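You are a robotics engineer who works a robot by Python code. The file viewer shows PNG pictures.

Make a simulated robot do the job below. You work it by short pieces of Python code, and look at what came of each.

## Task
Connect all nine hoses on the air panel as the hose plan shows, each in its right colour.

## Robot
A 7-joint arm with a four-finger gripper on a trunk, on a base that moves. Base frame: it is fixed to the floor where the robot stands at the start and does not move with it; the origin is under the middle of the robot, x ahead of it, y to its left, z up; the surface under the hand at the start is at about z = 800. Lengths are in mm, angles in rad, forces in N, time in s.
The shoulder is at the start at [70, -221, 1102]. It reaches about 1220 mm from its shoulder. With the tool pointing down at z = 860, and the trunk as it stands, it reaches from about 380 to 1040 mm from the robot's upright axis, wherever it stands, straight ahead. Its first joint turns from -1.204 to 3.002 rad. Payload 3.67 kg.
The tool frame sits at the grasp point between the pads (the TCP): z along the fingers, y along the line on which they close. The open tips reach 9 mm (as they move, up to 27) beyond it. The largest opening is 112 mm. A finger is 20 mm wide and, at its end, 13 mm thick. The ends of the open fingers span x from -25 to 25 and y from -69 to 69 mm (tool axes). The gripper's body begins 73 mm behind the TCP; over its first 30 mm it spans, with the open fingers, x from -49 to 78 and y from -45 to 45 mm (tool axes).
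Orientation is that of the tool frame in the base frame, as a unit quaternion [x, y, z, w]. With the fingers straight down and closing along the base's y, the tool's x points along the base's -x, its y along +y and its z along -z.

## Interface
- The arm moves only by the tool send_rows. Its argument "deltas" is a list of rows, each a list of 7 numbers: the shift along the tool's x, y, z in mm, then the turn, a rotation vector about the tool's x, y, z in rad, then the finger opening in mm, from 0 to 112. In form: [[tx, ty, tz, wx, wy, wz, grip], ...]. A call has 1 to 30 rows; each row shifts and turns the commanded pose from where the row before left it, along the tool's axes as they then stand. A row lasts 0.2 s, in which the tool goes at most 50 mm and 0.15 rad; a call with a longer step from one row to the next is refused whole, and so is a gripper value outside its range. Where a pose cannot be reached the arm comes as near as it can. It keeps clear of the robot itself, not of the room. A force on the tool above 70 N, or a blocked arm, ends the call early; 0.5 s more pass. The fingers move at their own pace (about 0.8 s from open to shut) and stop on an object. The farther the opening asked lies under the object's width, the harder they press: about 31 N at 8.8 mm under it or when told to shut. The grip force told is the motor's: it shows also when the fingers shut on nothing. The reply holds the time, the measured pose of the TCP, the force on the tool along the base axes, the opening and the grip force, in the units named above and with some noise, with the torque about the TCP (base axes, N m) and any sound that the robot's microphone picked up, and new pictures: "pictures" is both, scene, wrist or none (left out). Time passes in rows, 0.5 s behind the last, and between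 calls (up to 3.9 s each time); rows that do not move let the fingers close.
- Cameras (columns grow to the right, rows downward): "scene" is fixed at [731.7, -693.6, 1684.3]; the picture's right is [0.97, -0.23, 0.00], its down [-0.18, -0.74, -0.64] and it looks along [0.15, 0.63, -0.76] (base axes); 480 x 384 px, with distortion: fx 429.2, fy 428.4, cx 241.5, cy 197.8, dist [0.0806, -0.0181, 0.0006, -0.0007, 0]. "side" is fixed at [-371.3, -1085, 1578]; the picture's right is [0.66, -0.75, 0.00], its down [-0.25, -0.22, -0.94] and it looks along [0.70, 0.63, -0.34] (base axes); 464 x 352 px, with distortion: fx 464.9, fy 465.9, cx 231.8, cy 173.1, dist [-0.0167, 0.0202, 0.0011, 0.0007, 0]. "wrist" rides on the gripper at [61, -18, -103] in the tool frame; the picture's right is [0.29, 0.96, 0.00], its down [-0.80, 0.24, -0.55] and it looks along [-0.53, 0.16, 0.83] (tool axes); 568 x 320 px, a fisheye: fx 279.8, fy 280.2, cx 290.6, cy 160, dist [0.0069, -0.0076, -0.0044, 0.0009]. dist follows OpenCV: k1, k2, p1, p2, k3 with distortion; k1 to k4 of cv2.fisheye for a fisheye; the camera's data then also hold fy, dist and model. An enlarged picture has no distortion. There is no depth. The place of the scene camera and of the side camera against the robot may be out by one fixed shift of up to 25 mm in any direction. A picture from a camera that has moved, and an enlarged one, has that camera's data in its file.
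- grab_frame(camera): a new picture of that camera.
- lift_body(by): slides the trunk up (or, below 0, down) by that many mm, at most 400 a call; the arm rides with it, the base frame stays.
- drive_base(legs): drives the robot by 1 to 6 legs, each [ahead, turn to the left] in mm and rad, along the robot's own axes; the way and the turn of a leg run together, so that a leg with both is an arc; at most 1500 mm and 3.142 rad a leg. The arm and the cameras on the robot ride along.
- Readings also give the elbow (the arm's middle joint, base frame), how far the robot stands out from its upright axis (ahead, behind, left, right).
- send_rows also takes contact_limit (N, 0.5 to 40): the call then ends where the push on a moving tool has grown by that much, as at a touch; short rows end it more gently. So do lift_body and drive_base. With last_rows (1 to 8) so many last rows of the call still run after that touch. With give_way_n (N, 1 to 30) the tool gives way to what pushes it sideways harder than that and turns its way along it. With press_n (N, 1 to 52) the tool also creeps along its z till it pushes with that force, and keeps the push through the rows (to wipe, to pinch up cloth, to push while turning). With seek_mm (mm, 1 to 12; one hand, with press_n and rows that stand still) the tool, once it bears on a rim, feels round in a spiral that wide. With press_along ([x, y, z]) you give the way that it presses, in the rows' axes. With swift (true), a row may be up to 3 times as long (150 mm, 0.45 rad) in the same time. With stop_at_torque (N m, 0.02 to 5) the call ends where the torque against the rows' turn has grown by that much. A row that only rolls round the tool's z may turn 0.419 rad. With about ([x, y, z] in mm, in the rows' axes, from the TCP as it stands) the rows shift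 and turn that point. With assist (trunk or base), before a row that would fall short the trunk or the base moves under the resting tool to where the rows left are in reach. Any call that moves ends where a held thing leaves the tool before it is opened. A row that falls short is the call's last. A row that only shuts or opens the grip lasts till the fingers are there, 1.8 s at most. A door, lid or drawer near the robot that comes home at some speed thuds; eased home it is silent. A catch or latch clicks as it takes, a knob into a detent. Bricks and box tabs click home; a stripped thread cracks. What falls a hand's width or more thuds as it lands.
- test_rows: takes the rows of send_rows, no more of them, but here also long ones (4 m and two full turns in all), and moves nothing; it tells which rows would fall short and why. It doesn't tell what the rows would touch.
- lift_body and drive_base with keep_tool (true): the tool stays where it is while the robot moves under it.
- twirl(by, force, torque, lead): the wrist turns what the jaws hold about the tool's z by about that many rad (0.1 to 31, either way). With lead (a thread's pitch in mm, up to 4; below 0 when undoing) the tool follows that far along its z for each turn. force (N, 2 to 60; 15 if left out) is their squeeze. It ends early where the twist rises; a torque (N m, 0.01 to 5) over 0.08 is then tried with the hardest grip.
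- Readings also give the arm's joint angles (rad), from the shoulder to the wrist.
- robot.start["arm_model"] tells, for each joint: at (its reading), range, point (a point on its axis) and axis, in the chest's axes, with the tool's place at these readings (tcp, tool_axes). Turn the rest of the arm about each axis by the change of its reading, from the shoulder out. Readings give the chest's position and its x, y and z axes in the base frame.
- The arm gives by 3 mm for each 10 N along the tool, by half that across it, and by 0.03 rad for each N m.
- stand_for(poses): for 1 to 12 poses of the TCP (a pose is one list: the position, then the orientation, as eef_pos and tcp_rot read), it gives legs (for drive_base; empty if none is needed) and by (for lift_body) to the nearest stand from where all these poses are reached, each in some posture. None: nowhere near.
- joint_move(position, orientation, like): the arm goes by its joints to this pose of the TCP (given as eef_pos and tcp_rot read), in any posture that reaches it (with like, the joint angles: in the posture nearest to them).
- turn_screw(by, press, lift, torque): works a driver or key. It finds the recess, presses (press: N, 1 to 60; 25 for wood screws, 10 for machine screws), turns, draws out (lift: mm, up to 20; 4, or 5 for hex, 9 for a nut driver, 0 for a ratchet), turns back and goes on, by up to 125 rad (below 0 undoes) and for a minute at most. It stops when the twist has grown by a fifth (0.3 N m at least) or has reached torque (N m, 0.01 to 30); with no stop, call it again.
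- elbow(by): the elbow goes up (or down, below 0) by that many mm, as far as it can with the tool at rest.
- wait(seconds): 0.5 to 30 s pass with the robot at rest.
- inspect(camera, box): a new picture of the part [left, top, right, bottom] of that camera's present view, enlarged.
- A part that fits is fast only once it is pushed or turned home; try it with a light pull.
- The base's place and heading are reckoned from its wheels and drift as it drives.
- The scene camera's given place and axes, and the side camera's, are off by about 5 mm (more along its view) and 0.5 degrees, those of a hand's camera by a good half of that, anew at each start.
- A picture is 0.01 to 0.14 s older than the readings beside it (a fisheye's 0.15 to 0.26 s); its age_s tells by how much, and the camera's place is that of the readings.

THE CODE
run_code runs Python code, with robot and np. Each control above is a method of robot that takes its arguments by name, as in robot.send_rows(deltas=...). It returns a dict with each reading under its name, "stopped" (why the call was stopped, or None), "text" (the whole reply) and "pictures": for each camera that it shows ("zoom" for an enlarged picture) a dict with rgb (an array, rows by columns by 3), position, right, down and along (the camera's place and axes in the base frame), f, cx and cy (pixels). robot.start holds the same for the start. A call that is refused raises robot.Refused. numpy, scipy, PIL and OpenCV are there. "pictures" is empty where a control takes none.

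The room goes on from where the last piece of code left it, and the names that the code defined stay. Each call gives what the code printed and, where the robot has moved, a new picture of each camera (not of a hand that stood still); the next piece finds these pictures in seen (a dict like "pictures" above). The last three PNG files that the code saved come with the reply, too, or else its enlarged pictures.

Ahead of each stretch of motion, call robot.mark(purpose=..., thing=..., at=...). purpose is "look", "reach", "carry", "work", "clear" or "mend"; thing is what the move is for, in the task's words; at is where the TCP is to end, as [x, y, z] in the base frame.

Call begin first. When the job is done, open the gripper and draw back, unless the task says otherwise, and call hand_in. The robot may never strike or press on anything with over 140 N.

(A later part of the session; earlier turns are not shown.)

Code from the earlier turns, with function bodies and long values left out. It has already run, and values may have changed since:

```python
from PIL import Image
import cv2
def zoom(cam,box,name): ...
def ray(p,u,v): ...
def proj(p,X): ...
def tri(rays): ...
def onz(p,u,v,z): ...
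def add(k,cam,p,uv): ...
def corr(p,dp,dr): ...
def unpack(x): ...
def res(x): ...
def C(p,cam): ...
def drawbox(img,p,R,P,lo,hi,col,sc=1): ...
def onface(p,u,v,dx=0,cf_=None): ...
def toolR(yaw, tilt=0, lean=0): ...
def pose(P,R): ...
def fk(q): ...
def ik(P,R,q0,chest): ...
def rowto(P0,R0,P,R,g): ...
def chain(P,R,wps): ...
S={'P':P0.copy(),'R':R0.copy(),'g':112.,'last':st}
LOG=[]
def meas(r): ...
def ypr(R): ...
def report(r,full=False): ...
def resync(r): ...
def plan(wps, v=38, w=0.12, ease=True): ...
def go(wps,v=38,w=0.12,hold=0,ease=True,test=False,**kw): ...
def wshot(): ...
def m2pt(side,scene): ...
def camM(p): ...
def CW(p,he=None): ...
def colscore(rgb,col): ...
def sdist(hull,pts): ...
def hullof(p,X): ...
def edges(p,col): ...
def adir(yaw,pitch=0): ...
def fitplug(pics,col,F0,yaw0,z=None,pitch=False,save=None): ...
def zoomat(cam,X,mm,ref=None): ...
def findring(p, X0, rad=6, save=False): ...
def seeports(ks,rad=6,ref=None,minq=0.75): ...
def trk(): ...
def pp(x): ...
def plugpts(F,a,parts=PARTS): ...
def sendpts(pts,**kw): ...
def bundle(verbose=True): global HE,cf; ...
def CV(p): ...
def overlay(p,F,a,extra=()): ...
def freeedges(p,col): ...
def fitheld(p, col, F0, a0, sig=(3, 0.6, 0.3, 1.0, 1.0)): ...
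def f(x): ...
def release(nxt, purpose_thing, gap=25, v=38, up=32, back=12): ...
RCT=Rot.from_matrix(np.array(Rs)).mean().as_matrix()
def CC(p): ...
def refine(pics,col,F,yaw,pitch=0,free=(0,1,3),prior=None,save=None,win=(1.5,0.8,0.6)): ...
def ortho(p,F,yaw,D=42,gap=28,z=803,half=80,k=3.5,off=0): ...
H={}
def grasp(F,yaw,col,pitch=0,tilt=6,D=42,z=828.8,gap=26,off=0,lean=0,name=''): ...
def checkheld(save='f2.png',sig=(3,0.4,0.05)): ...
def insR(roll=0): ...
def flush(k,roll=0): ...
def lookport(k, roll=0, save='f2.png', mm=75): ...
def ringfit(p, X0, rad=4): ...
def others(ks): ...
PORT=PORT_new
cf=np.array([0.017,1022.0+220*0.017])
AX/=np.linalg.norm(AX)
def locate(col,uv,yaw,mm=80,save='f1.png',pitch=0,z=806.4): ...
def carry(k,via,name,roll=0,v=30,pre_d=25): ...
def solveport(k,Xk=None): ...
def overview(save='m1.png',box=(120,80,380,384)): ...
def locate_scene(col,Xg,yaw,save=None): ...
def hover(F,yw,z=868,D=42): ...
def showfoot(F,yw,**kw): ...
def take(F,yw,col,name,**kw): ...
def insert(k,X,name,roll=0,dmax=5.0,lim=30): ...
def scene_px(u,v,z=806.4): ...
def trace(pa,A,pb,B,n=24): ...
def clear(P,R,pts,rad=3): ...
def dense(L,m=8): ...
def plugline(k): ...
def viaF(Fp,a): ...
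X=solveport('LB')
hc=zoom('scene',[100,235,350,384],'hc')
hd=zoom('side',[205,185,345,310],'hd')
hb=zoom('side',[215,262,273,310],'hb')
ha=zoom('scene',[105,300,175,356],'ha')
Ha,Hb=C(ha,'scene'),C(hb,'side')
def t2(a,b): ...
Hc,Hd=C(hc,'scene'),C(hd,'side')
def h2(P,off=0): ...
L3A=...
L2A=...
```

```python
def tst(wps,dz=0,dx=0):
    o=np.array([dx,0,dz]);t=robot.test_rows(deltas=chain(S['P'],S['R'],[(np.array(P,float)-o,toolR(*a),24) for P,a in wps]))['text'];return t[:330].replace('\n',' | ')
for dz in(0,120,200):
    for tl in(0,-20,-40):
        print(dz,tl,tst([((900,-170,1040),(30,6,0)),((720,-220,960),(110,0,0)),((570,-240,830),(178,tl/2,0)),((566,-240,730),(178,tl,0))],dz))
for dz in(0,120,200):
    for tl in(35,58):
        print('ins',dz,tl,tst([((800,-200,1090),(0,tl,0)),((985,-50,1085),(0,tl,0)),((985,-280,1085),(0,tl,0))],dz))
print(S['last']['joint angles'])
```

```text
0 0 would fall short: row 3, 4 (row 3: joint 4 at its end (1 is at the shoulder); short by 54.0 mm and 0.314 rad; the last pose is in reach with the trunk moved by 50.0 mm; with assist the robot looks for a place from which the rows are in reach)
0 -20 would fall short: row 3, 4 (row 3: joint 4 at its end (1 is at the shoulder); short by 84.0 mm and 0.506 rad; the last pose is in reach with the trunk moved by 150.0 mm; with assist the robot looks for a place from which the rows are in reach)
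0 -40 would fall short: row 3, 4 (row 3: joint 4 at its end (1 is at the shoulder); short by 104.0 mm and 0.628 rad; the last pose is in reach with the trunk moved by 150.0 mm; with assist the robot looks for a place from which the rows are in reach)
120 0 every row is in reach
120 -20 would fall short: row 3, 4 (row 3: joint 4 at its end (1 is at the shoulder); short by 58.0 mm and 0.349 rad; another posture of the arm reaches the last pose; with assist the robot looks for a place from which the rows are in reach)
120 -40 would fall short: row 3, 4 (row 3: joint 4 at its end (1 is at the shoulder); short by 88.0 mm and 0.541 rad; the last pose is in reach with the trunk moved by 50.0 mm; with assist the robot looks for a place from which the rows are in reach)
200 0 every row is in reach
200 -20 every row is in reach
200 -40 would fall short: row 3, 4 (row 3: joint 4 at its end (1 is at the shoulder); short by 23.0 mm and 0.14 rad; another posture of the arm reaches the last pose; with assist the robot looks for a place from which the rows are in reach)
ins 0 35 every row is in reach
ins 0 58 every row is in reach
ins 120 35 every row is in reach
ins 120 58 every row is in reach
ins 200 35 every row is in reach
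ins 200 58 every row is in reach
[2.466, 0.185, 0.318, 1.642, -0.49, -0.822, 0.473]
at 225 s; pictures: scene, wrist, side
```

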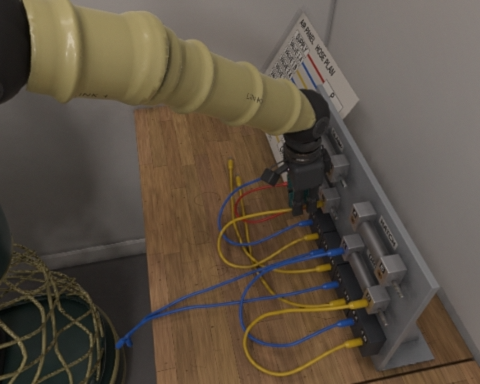

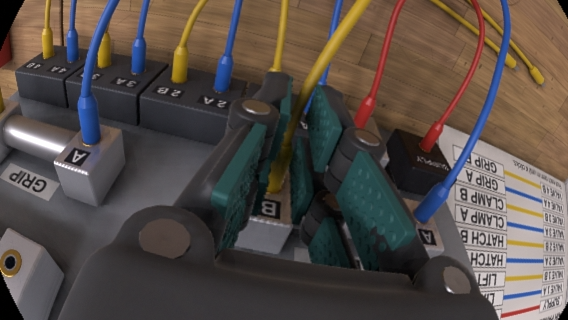

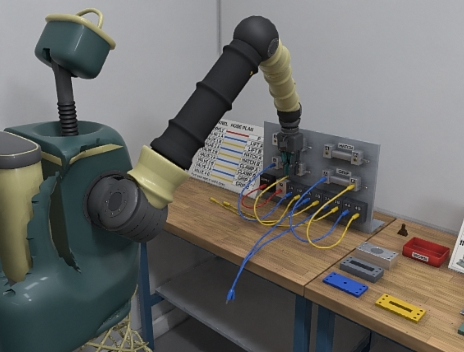

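```python
r=release([((860,-180,1030),(35,4,0),30),((715,-222,955),(112,0,0),34)],'yellow hose at LIFT B',v=42,gap=24)
e0=np.array(r['eef_pos'])
a3=np.array([534.85,-239.94,685.49])-np.array([559.52,-241.07,724.51]);a3/=np.linalg.norm(a3);F3=np.array([559.52,-241.07,724.51])+a3*32+[0,-1,0.7]
Rg=toolR(177.5,-20,0);Ftg=np.array([-29.9,0,35.0]);Pg=F3-Rg@Ftg;Ph=Pg-Rg[:,2]*45;print(Pg,Ph)
robot.mark(purpose='mend',thing='hanging plug of blue hose 3A',at=Pg.tolist())
r=robot.lift_body(by=220,keep_tool=True);report(r,True);print(np.array(r['eef_pos'])-S['P'],ypr(meas(r)[1]),ypr(S['R']))
```

```text
t 229.8 P [ 714.5 -221.2  955.3] ypr [111.92   0.06  -0.09] err [-0.5  0.8  0.3] F [0.4, 0.2, 0.0] T [0.01, 0.01, -0.03] gap 33.6 gf 0.0 stop None ["joints allow a turn about the tool's z of: [4.712, -2.094]"]
[ 558.54 -241.99  741.29] [ 543.16 -241.32  783.57]
clock: 233.4
eef_pos: [714.3, -220.9, 953.6]
tcp_rot: [0.828, -0.56, -0.001, 0.0]
force: [-1.0, 0.0, -0.1]
ft_torque: [0.01, 0.05, -0.04]
finger_gap: 33.6
grasp_force: 0.1
joint angles: [2.229, 0.543, 0.356, 2.232, -1.529, -0.607, -0.641]
elbow: [608.9, -480.0, 1568.6]
trunk travel left (down, up): [-770.0, 70.0]
robot x, y, heading: [158.6, -0.5, -0.001]
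stands out: [619.0, 280.0, 300.0, 569.0]
chest position: [158.5, -0.4, 1319.7]
chest axes: [[1.0, 0.001, -0.0002], [-0.001, 1.0, 0.0003], [0.0002, -0.0003, 1.0]]
[-0.7  1.1 -1.4] [111.86   0.09   0.06] [112.  -0.   0.]
at 233 s; pictures: scene, wrist, side
```

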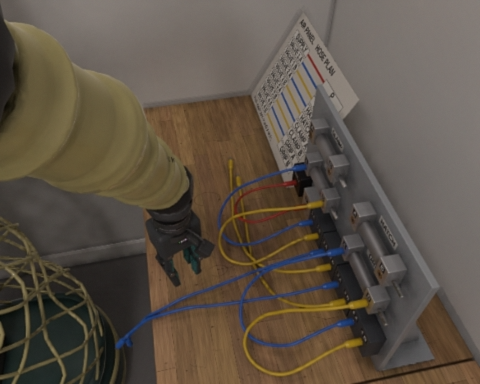

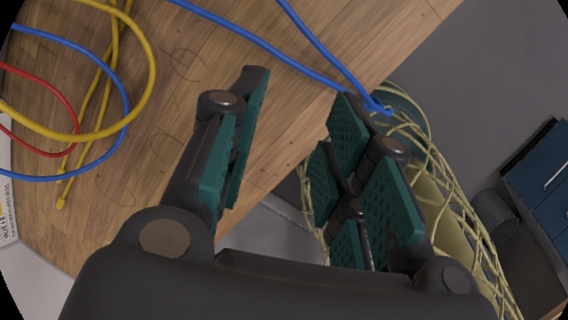

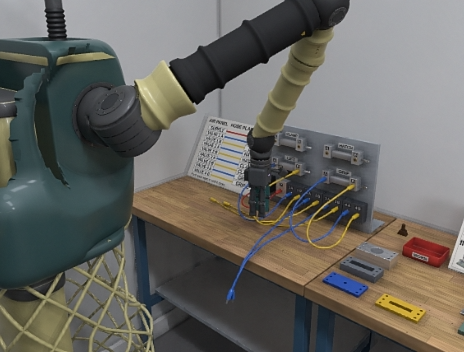

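```python
print(onz(Ha,320,95,803),onz(Ha,322,123,803))
pA=CC(zoomat('wrist',F3-a3*15,110,wshot()))
Ph=Pg-Rg[:,2]*60
r=go([((600,-236,895),(160,-8,0),34),(Ph+[0,0,25],(176,-18,0),34),(Ph,(177.5,-20,0),34)],v=30,test=True)
print(r['joint angles'])
pB=CC(zoomat('wrist',F3-a3*15,100,wshot()))
Image.fromarray(np.hstack([overlay(pA,F3,a3),overlay(pB,F3,a3)])).save('m1.png')
hb=zoom('side',[200,240,290,312],'hb')
```

```text
[ 634.92 -235.14  803.  ] [ 634.62 -244.6   803.  ]
would fall short: row 11 (row 11: joint 4 at its end (1 is at the shoulder); short by 32.0 mm and 0.105 rad; another posture of the arm reaches the last pose; with assist the robot looks for a place from which the rows are in reach)
Traceback (most recent call last):
  File "code86", line 5, in <module>
    r=go([((600,-236,895),(160,-8,0),34),(Ph+[0,0,25],(176,-18,0),34),(Ph,(177.5,-20,0),34)],v=30,test=True)
  File "code14", line 39, in go
    if 'every row' not in t: print(t);raise RuntimeError('short')
                                      ^^^^^^^^^^^^^^^^^^^^^^^^^^^
RuntimeError: short
at 233 s; pictures: scene, wrist, side, 588_zoom.png
```

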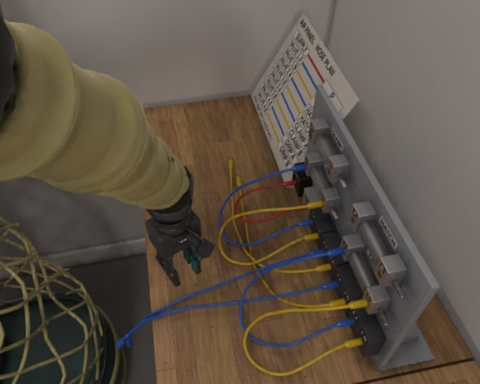

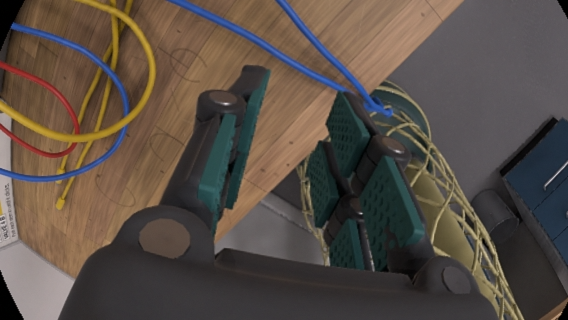

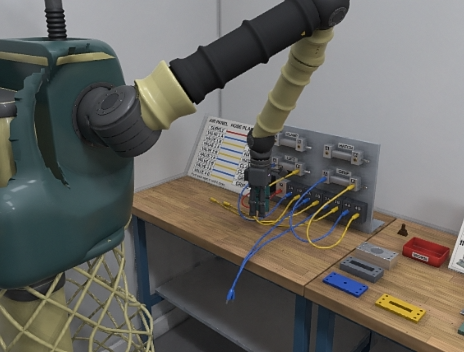

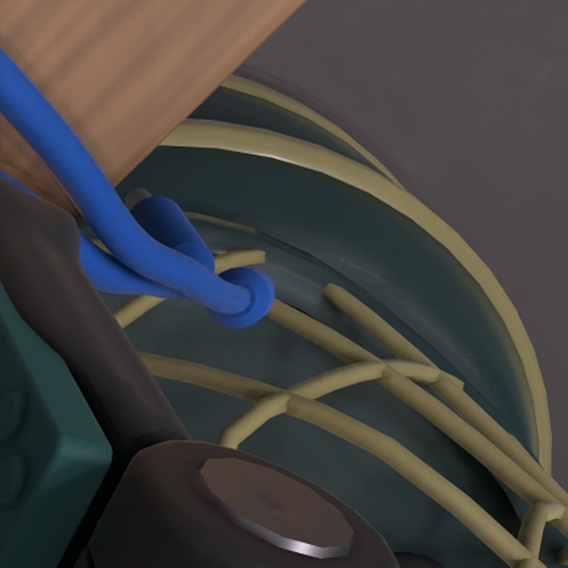

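```python
Ph=Pg-Rg[:,2]*42
wp=[((615,-236,885),(160,2,0),34),((566,-240,818),(176,-8,0),34),(Ph,(177.5,-20,0),34)]
rows,pts=plan(wp,v=30)
print([round(np.linalg.norm(P-R[:,2]*221-[229,-221,1320])) for P,R,g in pts])
t=robot.test_rows(deltas=rows+chain(Ph,Rg,[(Pg,Rg,34)]))['text'];print(t)
assert 'every row' in t
r=go(wp,v=30)
print(r['joint angles'])
pB=CC(zoomat('wrist',F3-a3*15,100,wshot()))
Image.fromarray(np.hstack([overlay(pA,F3,a3),overlay(pB,F3,a3)])).save('m1.png')
hb=zoom('side',[200,240,290,312],'hb')
```

```text
[504, 497, 488, 480, 472, 464, 457, 450, 442, 429, 419, 412, 409, 409]
every row is in reach
t 239.9 P [ 544.5 -239.   779.6] ypr [177.57 -20.17  -0.08] err [ 0.32  2.36 -1.15] F [-0.1, 0.2, -0.1] T [-0.02, 0.03, 0.03] gap 33.6 gf 0.0 stop None ["joints allow a turn about the tool's z of: [6.283, -0.349]"]
[1.724, -0.29, -0.183, 2.452, -0.126, 1.073, -2.721]
at 240 s; pictures: scene, wrist, side, m1.png, hb.png
```

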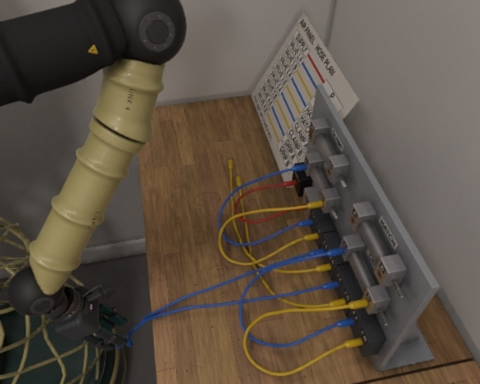

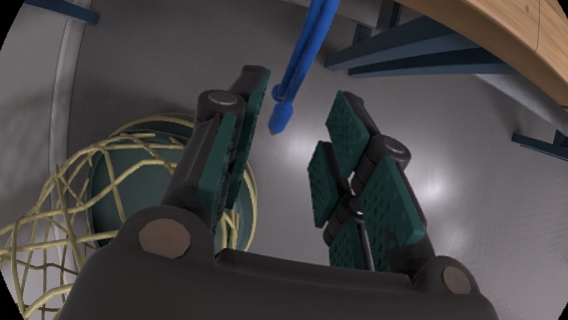

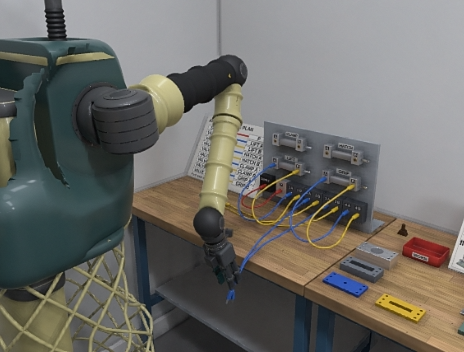

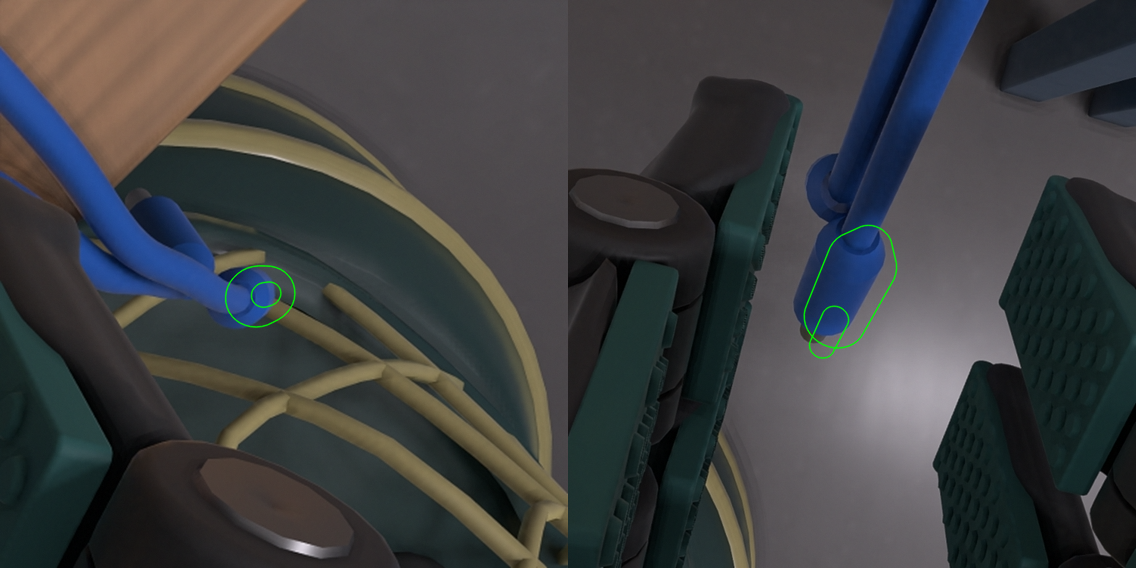

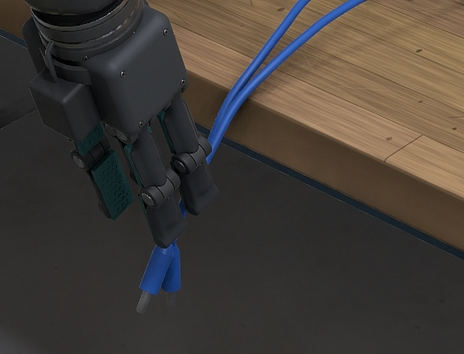

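```python
hb=zoom('side',[200,266,258,310],'hb');ha=zoom('scene',[70,300,150,364],'ha')
def drawtool(p,gap,P=None,R=None,sc=2,gain=1.9,tip=27.1):
    P=S['P'] if P is None else P;R=S['R'] if R is None else R
    img=np.clip(cv2.resize(p['rgb'],None,fx=sc,fy=sc,interpolation=cv2.INTER_CUBIC)*gain,0,255).astype(np.uint8)
    for x0,x1 in((-25,-5),(5,25)):
        for y in(-gap/2,gap/2):
            uv=(proj(p,np.array([[x0,y,tip-38],[x0,y,tip],[x1,y,tip],[x1,y,tip-38]])@R.T+P)+.5)*sc-.5
            cv2.polylines(img,[np.round(uv*8).astype(np.int32)],True,(255,60,60),1,cv2.LINE_AA,3)
    return img
Image.fromarray(drawtool(C(hb,'side'),34)).save('m1.png');Image.fromarray(drawtool(C(ha,'scene'),34)).save('m2.png')
print(tri([ray(pA,245,298),ray(pB,293,240)]))
Image.fromarray(drawtool(pB,34,sc=1.5,gain=1.3)).save('m3.png')
```

```text
(array([ 559.84, -240.43,  723.47]), array([0.03, 0.03]))
at 240 s; pictures: m1.png, m2.png, m3.png
```

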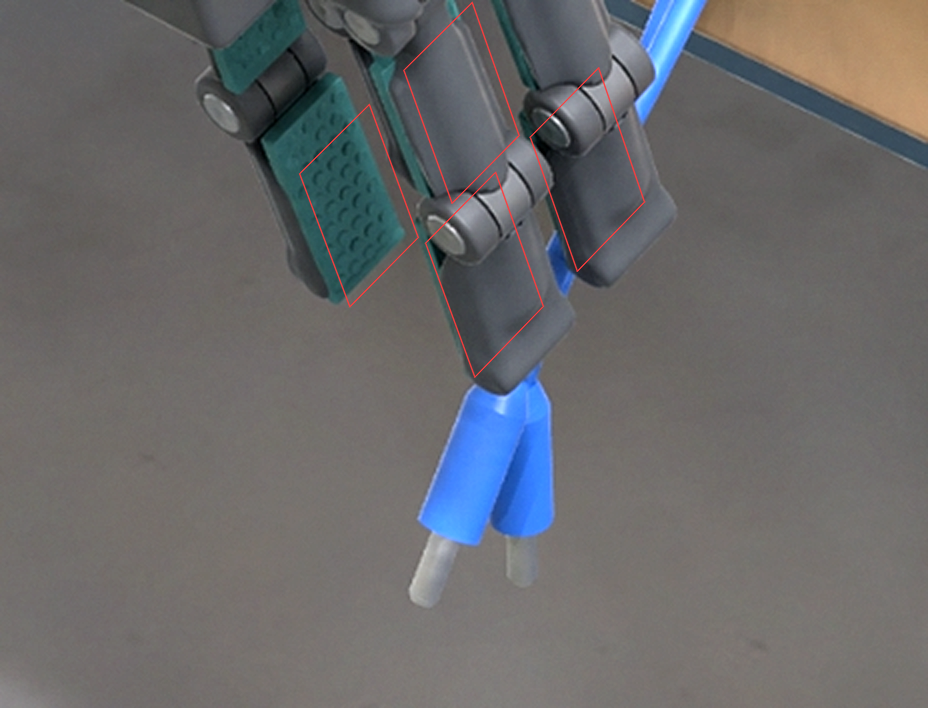

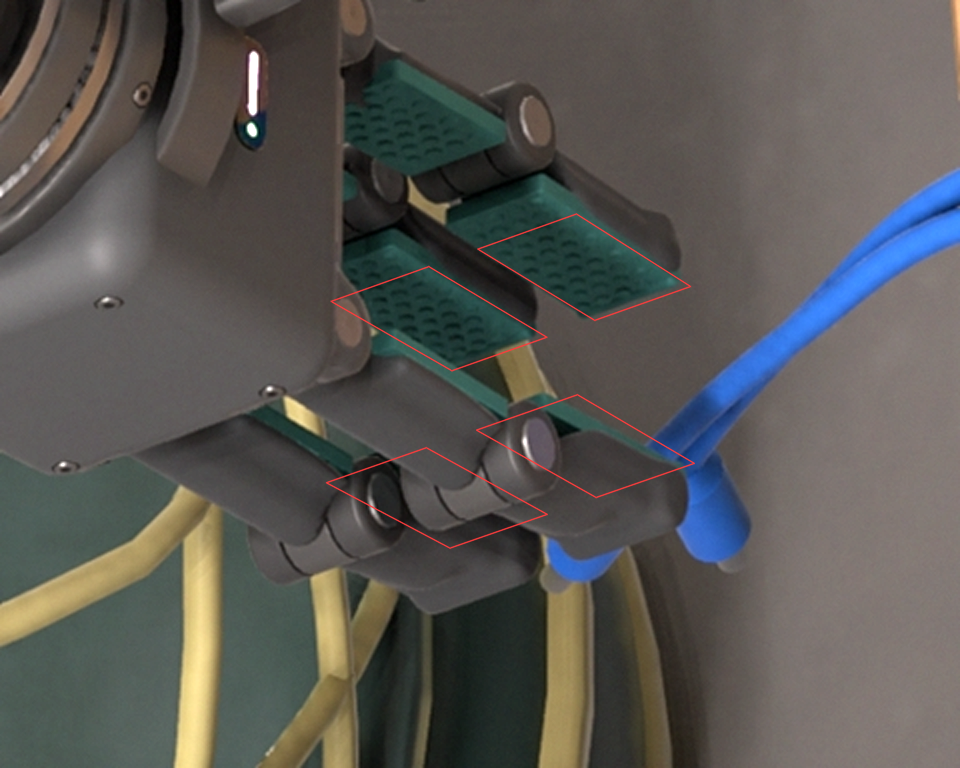

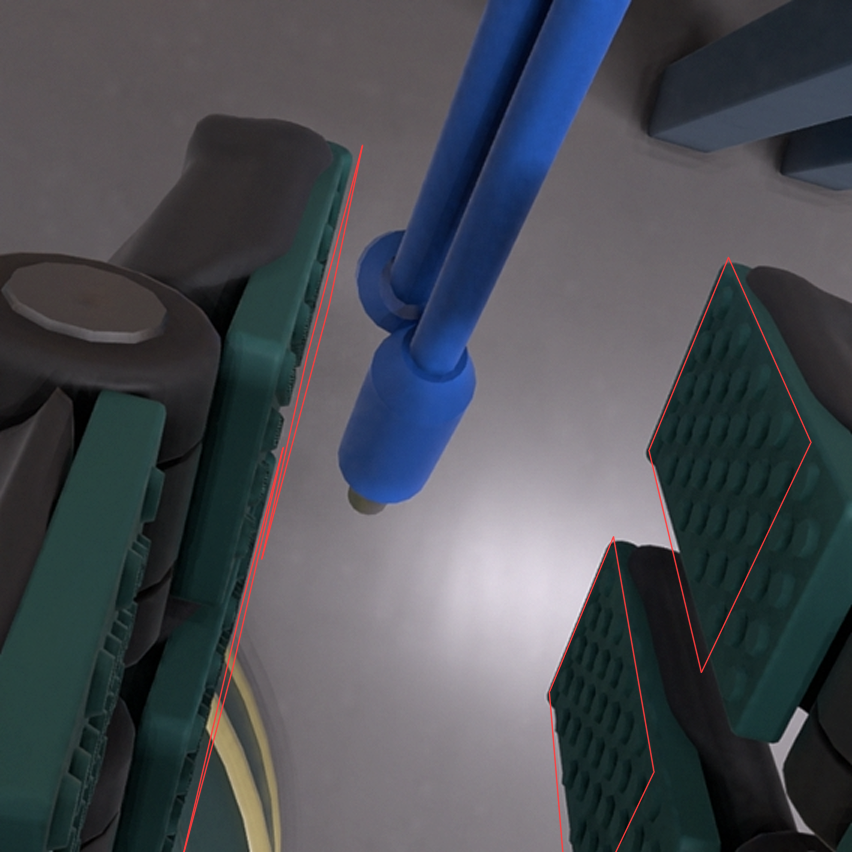

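```python
def px2(uv,sc=2): return ((uv[0]+.5)/sc-.5,(uv[1]+.5)/sc-.5)
def tie(p,pairs,sc=2):
    # shift the camera so that known tool points fall on their pixels
    d=[]
    for Xt,uv in pairs:
        X=S['P']+S['R']@np.array(Xt,float);o,v=ray(p,*px2(uv,sc));d.append(X-(o+v*((X-o)@v)))
    d=np.mean(d,0);q=dict(p);q['position']=p['position']+d;print('shift',d);return q,d
qs,ds_=tie(C(hb,'side'),[((-25,-17,27.1),(336,303)),((-5,-17,27.1),(405,234))])
qc,dc_=tie(C(ha,'scene'),[((25,-17,27.1),(681,284)),((5,-17,27.1),(588,317))])
Ha2=dict(Ha,position=Ha['position']+dc_);Hb2=dict(Hb,position=Hb['position']+ds_)
tail,e=tri([ray(pA,245,298),ray(pB,*px2((440,356),1.5)),ray(Ha2,*px2((258,535))),ray(Hb2,*px2((289,402)))]);print(tail,e)
tip,e=tri([ray(pB,*px2((367,496),1.5)),ray(qc,*px2((556,578))),ray(qs,*px2((424,592)))]);print(tip,e)
a3=(tip-tail)/np.linalg.norm(tip-tail);print(a3,np.linalg.norm(tip-tail),np.degrees(np.arcsin(a3[2])),np.degrees(np.arctan2(a3[1],a3[0])))
F3=tail+a3*32
print(proj(Hb2,tip)*2,proj(qs,tail)*2)
Image.fromarray(np.hstack([overlay(pA,F3,a3),overlay(pB,F3,a3),cv2.resize(overlay(qs,F3,a3),(745,568))])).save('m1.png')
```

```text
shift [ 1.48 -2.08 -0.52]
shift [ 1.22 -0.62 -0.53]
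[ 560.7  -241.2   723.59] [1.02 0.92 0.38 1.58]
[ 537.18 -239.59  684.02] [1.21 1.09 0.78]
[-0.51  0.04 -0.86] 46.05765492883604 -59.21272217021742 176.07903176889954
[[201.75 604.87]] [[506.32 372.88]]
at 240 s; pictures: m1.png
```

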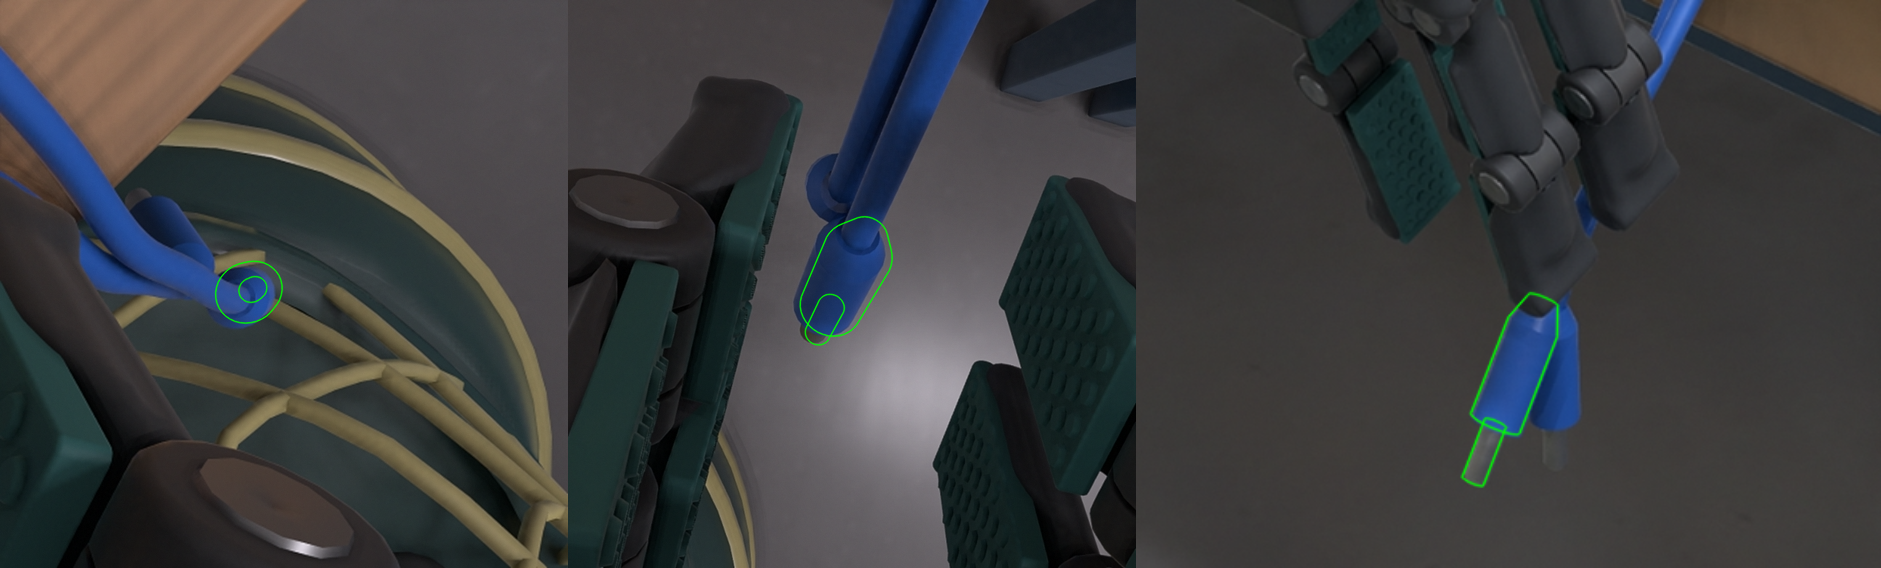

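```python
F3=F3+[-0.5,0.7,0];Ftg=np.array([-29.35,0,34.65]);Rg=toolR(177,-20,0);Pg=F3-Rg@Ftg
robot.mark(purpose='mend',thing='hanging plug of blue hose 3A',at=Pg.tolist())
rows,pts=plan([(Pg-Rg[:,2]*14,(177,-20,0),30),(Pg,(177,-20,0),26)],v=12)
pts+=[(Pg,Rg,19),(Pg,Rg,12),(Pg,Rg,0),(Pg,Rg,0),(Pg,Rg,0)]
assert 'every row' in robot.test_rows(deltas=chain(S['P'],S['R'],pts))['text']
r=sendpts(pts)
H.update(Ft=Ftg.copy(),at=Rg.T@a3,col='b',rel=39.2);H['at'][1]=0;H['at']/=np.linalg.norm(H['at'])
pB=CC(zoomat('wrist',F3-a3*15,80,wshot()));hb=zoom('side',[200,266,258,310],'hb');ha=zoom('scene',[85,310,150,362],'ha')
q=C(hb,'side');q['position']=q['position']+ds_;q2=C(ha,'scene');q2['position']=q2['position']+dc_
aw=Rg@H['at']
Image.fromarray(np.clip(np.hstack([overlay(pB,F3,aw),cv2.resize(overlay(q,F3,aw),(745,568)),cv2.resize(q2['rgb'],(710,568))])*1.5,0,255).astype(np.uint8)).save('m1.png')
```

```text
t 243.0 P [ 560.2 -238.3  736.7] ypr [176.91 -20.05  -0.31] err [ 0.63  1.91 -1.99] F [-0.5, 0.8, -0.4] T [-0.01, -0.01, -0.01] gap 12.9 gf 28.0 stop None ['mean force: [0.06, -0.03, -0.13]', "joints allow a turn about the tool's z of: [6.283, -0.349]"]
at 243 s; pictures: scene, wrist, side, hb.png, ha.png
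```

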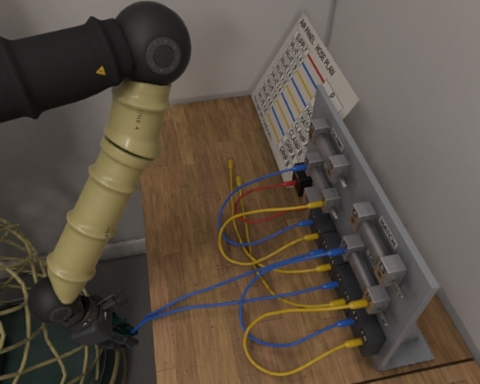

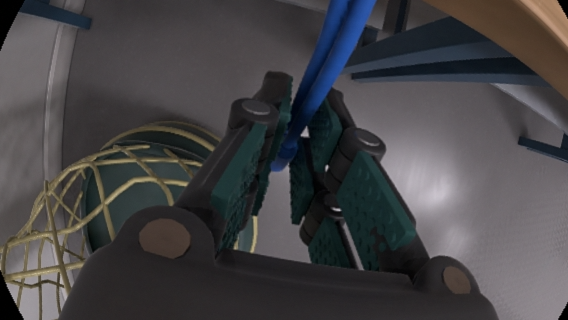

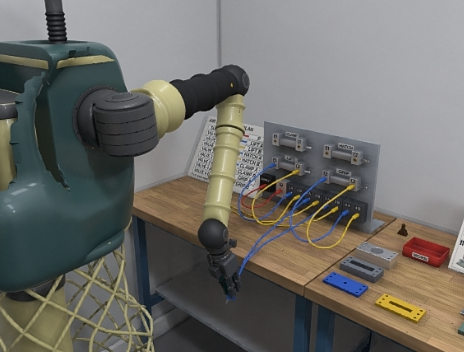

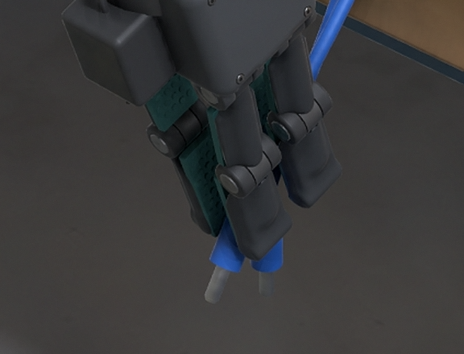

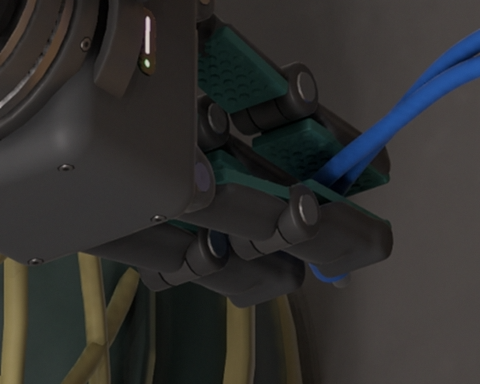

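View /workdir/runs/start0/m1.png

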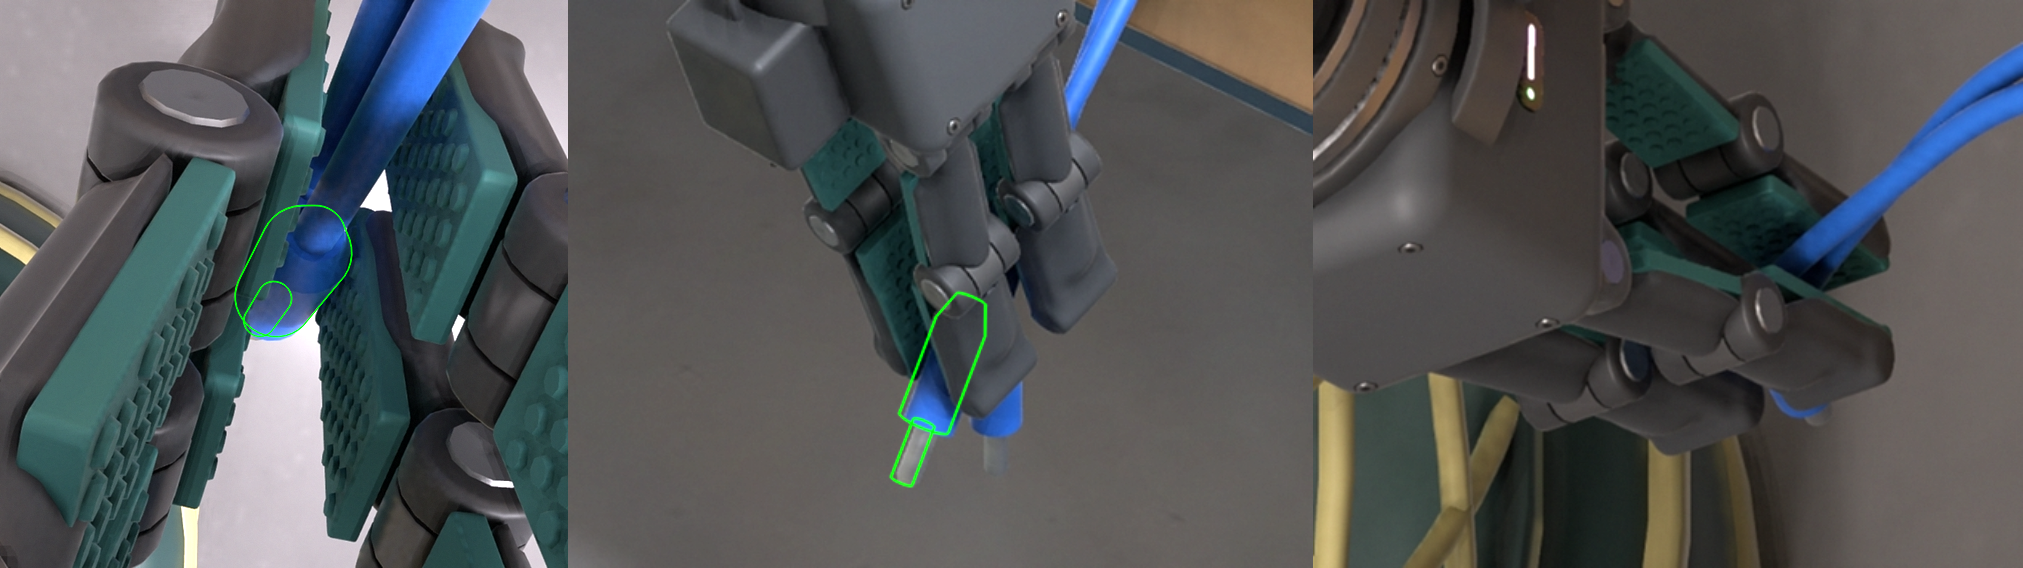

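```python
robot.mark(purpose='mend',thing='blue hose 3A, plug back over the bench',at=[625,-236,925])
r=go([((556,-241,775),(177,-10,0),0),((578,-241,850),(175,12,0),0),((625,-236,925),(160,30,0),0)],v=26,w=0.1,test=True)
print(r['joint angles'])
overview(box=(60,150,380,384))
```

```text
t 245.8 P [ 625.3 -233.2  923.7] ypr [159.8   30.05  -0.18] err [ 0.3  2.8 -1.3] F [0.9, 0.0, -0.2] T [0.02, 0.0, 0.01] gap 12.9 gf 28.6 stop None ["joints allow a turn about the tool's z of: [3.665, -1.047]"]
[2.19, 0.36, 0.113, 2.149, -0.358, -0.588, -2.587]
at 247 s; pictures: scene, wrist, side, m1.png
```

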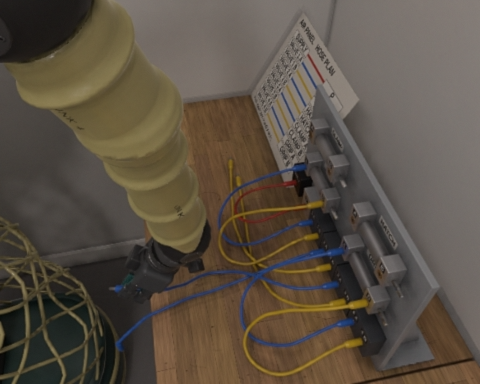

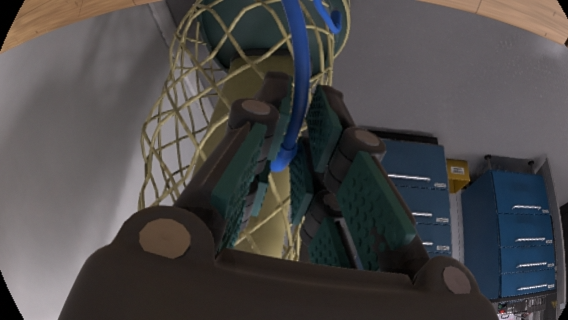

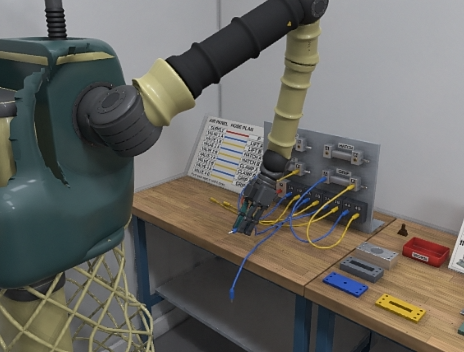

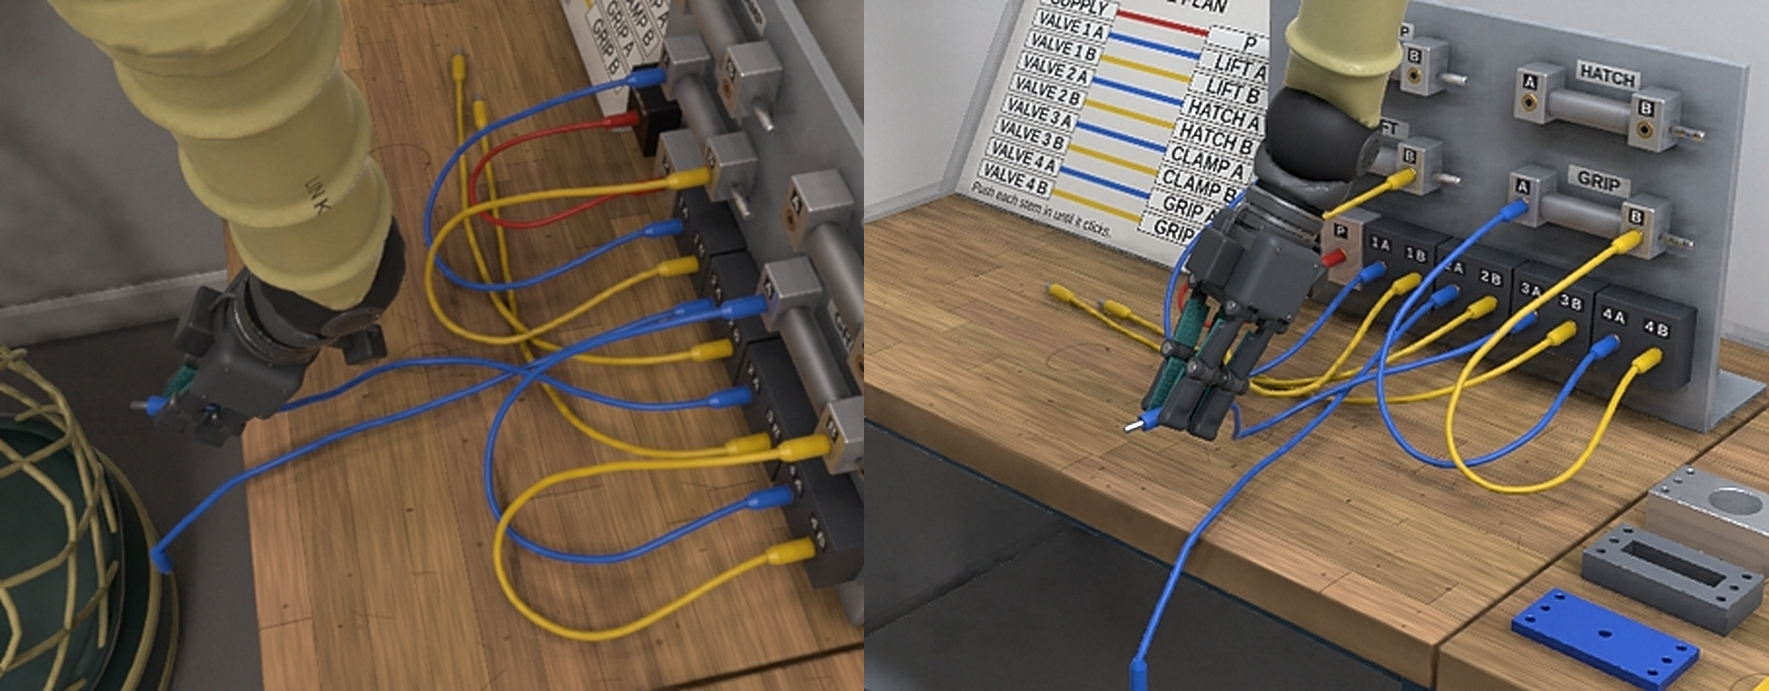

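```python
hc=zoom('scene',[215,250,305,310],'hc');hd=zoom('side',[245,195,315,245],'hd');he_=zoom('side',[215,200,273,244],'he')
Image.fromarray(np.clip(np.hstack([cv2.resize(hc['rgb'],None,fx=2,fy=2,interpolation=cv2.INTER_CUBIC)[:660],cv2.resize(hd['rgb'],None,fx=2,fy=2,interpolation=cv2.INTER_CUBIC)[:660]])*1.6,0,255).astype(np.uint8)).save('m2.png')
Fw=S['P']+S['R']@H['Ft'];aw=S['R']@H['at']
pB=CC(zoomat('wrist',Fw-aw*15,80,wshot()));q=C(he_,'side');q['position']=q['position']+ds_
ha=zoomat('scene',Fw-aw*10,80);q2=C(ha,'scene');q2['position']=q2['position']+dc_
Image.fromarray(np.clip(np.hstack([overlay(pB,Fw,aw),cv2.resize(overlay(q,Fw,aw),(745,568)),cv2.resize(overlay(q2,Fw,aw),(710,568))])*1.4,0,255).astype(np.uint8)).save('m3.png')
```

```text
at 247 s; pictures: hd.png, he.png, m2.png
```

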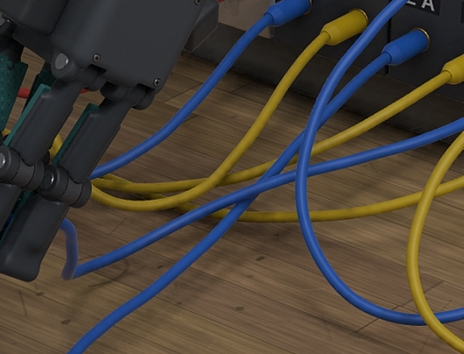

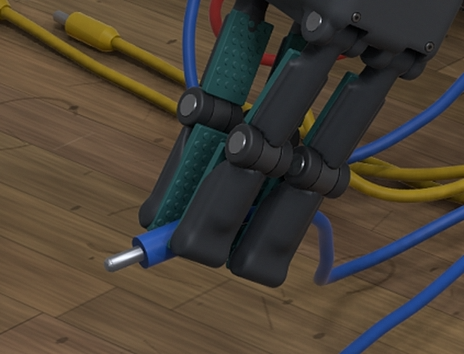

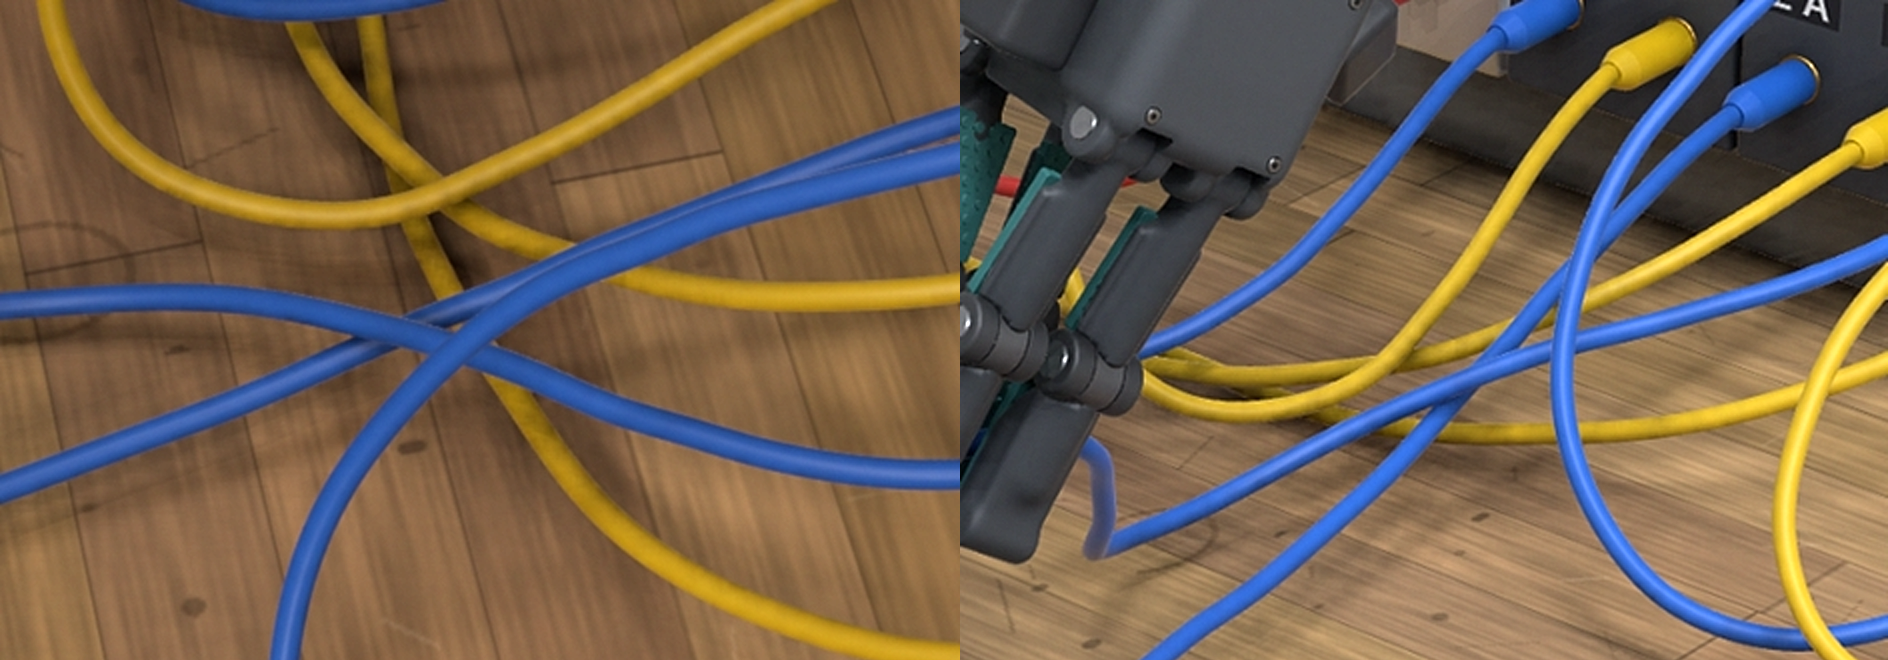

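View /workdir/runs/start0/m3.png

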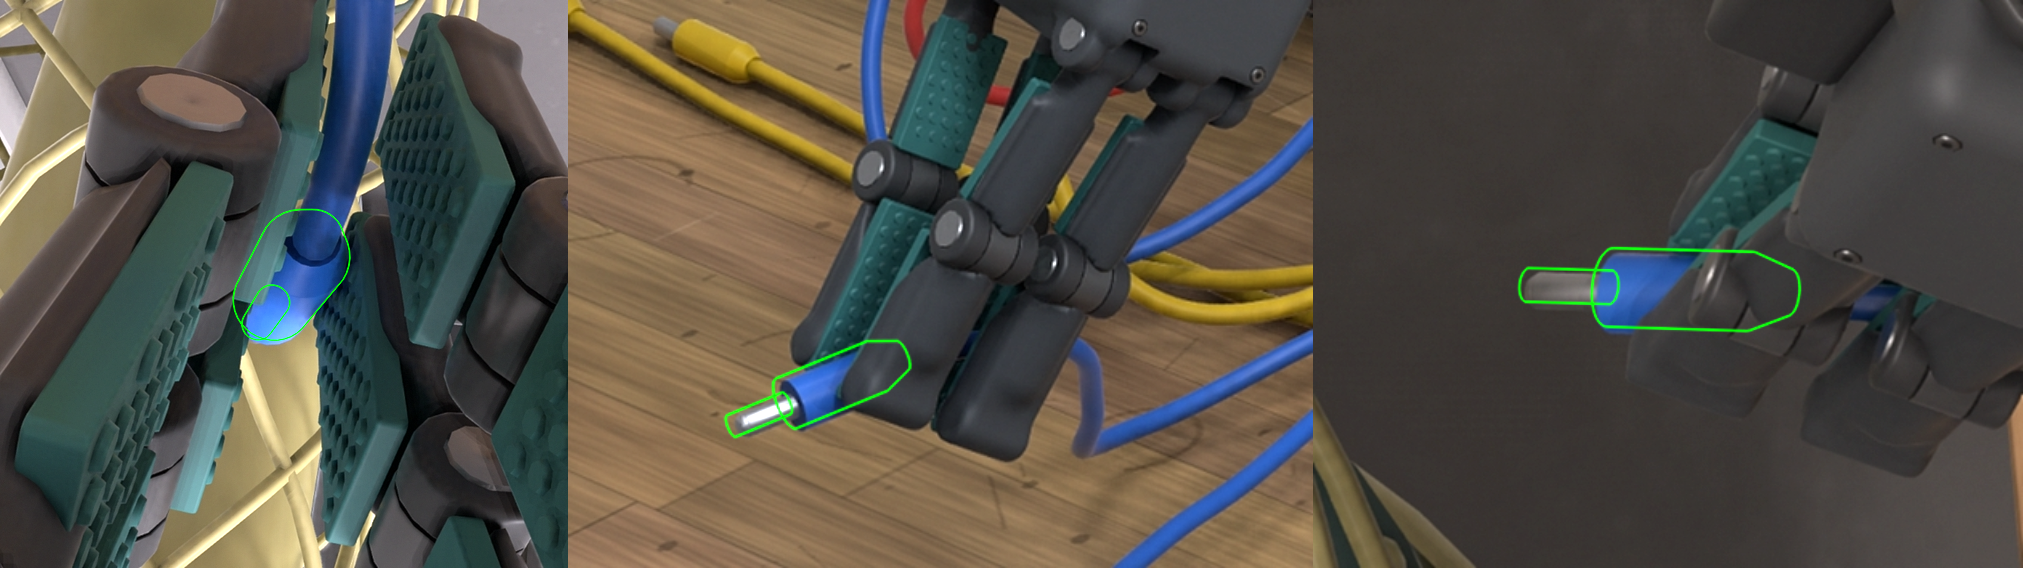

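```python
OFF=np.array([-0.3,-1.8,1.2])
H['Ft']=np.array([-29.4,0,34.2])
r=carry('CA',[((675,-155,985),(125,37,0)),((745,-72,1050),(75,39.2,0)),((850,-46,1084),(22,39.2,0))],'blue hose, plug to CLAMP A',v=36,pre_d=26)
print(r['joint angles'])
def look3(k,save='f2.png'):
    p=wshot();Fw=S['P']+S['R']@H['Ft'];q=CC(zoomat('wrist',Fw-AX*5,60,p));Rm=camM(q)@RCT.T;Fw=S['P']+Rm@H['Ft'];aw=Rm@H['at']
    X,qq=ringfit(q,PORT[k]+OFF);print('port',k,X,'vs map+OFF',X-PORT[k]-OFF,qq)
    im=overlay(q,Fw,aw,[X]);th=np.linspace(0,2*np.pi,40)
    for rr in(3.6,7.3): cv2.polylines(im,[np.round(proj(q,X+rr*np.stack([np.cos(th)*cf[0],np.cos(th),np.sin(th)],1))*8).astype(np.int32)],True,(0,255,255),1,cv2.LINE_AA,3)
    zc=zoomat('scene',Fw,70);zd=zoomat('side',Fw,70)
    Image.fromarray(np.clip(np.hstack([im]+[cv2.resize(z['rgb'],(int(z['rgb'].shape[1]*im.shape[0]/z['rgb'].shape[0]),im.shape[0]),interpolation=cv2.INTER_CUBIC) for z in(zc,zd)])*1.35,0,255).astype(np.uint8)).save(save)
    return q,zc,zd
q,zc,zd=look3('CA');X=solveport('CA')
overview(box=(120,60,380,384))
```

```text
t 252.5 P [ 954.5  -49.8 1079. ] ypr [-1.27 39.37 -0.15] err [ 0.28 -0.57  0.26] F [0.0, 0.5, -1.3] T [-0.04, 0.0, 0.0] gap 12.9 gf 28.4 stop None ["joints allow a turn about the tool's z of: [5.411, -2.793]"]
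[2.115, 0.379, 0.744, 1.972, 0.99, 0.876, -1.257]
port CA [1024.64  -48.94 1070.12] vs map+OFF [ 0.03  1.5  -0.7 ] 0.26
ports [('CB', np.float32(0.88)), ('HA', np.float32(0.85))] offset [ 0.84 -0.38  0.59] cost 2.1
at 253 s; pictures: scene, wrist, side, m1.png
```

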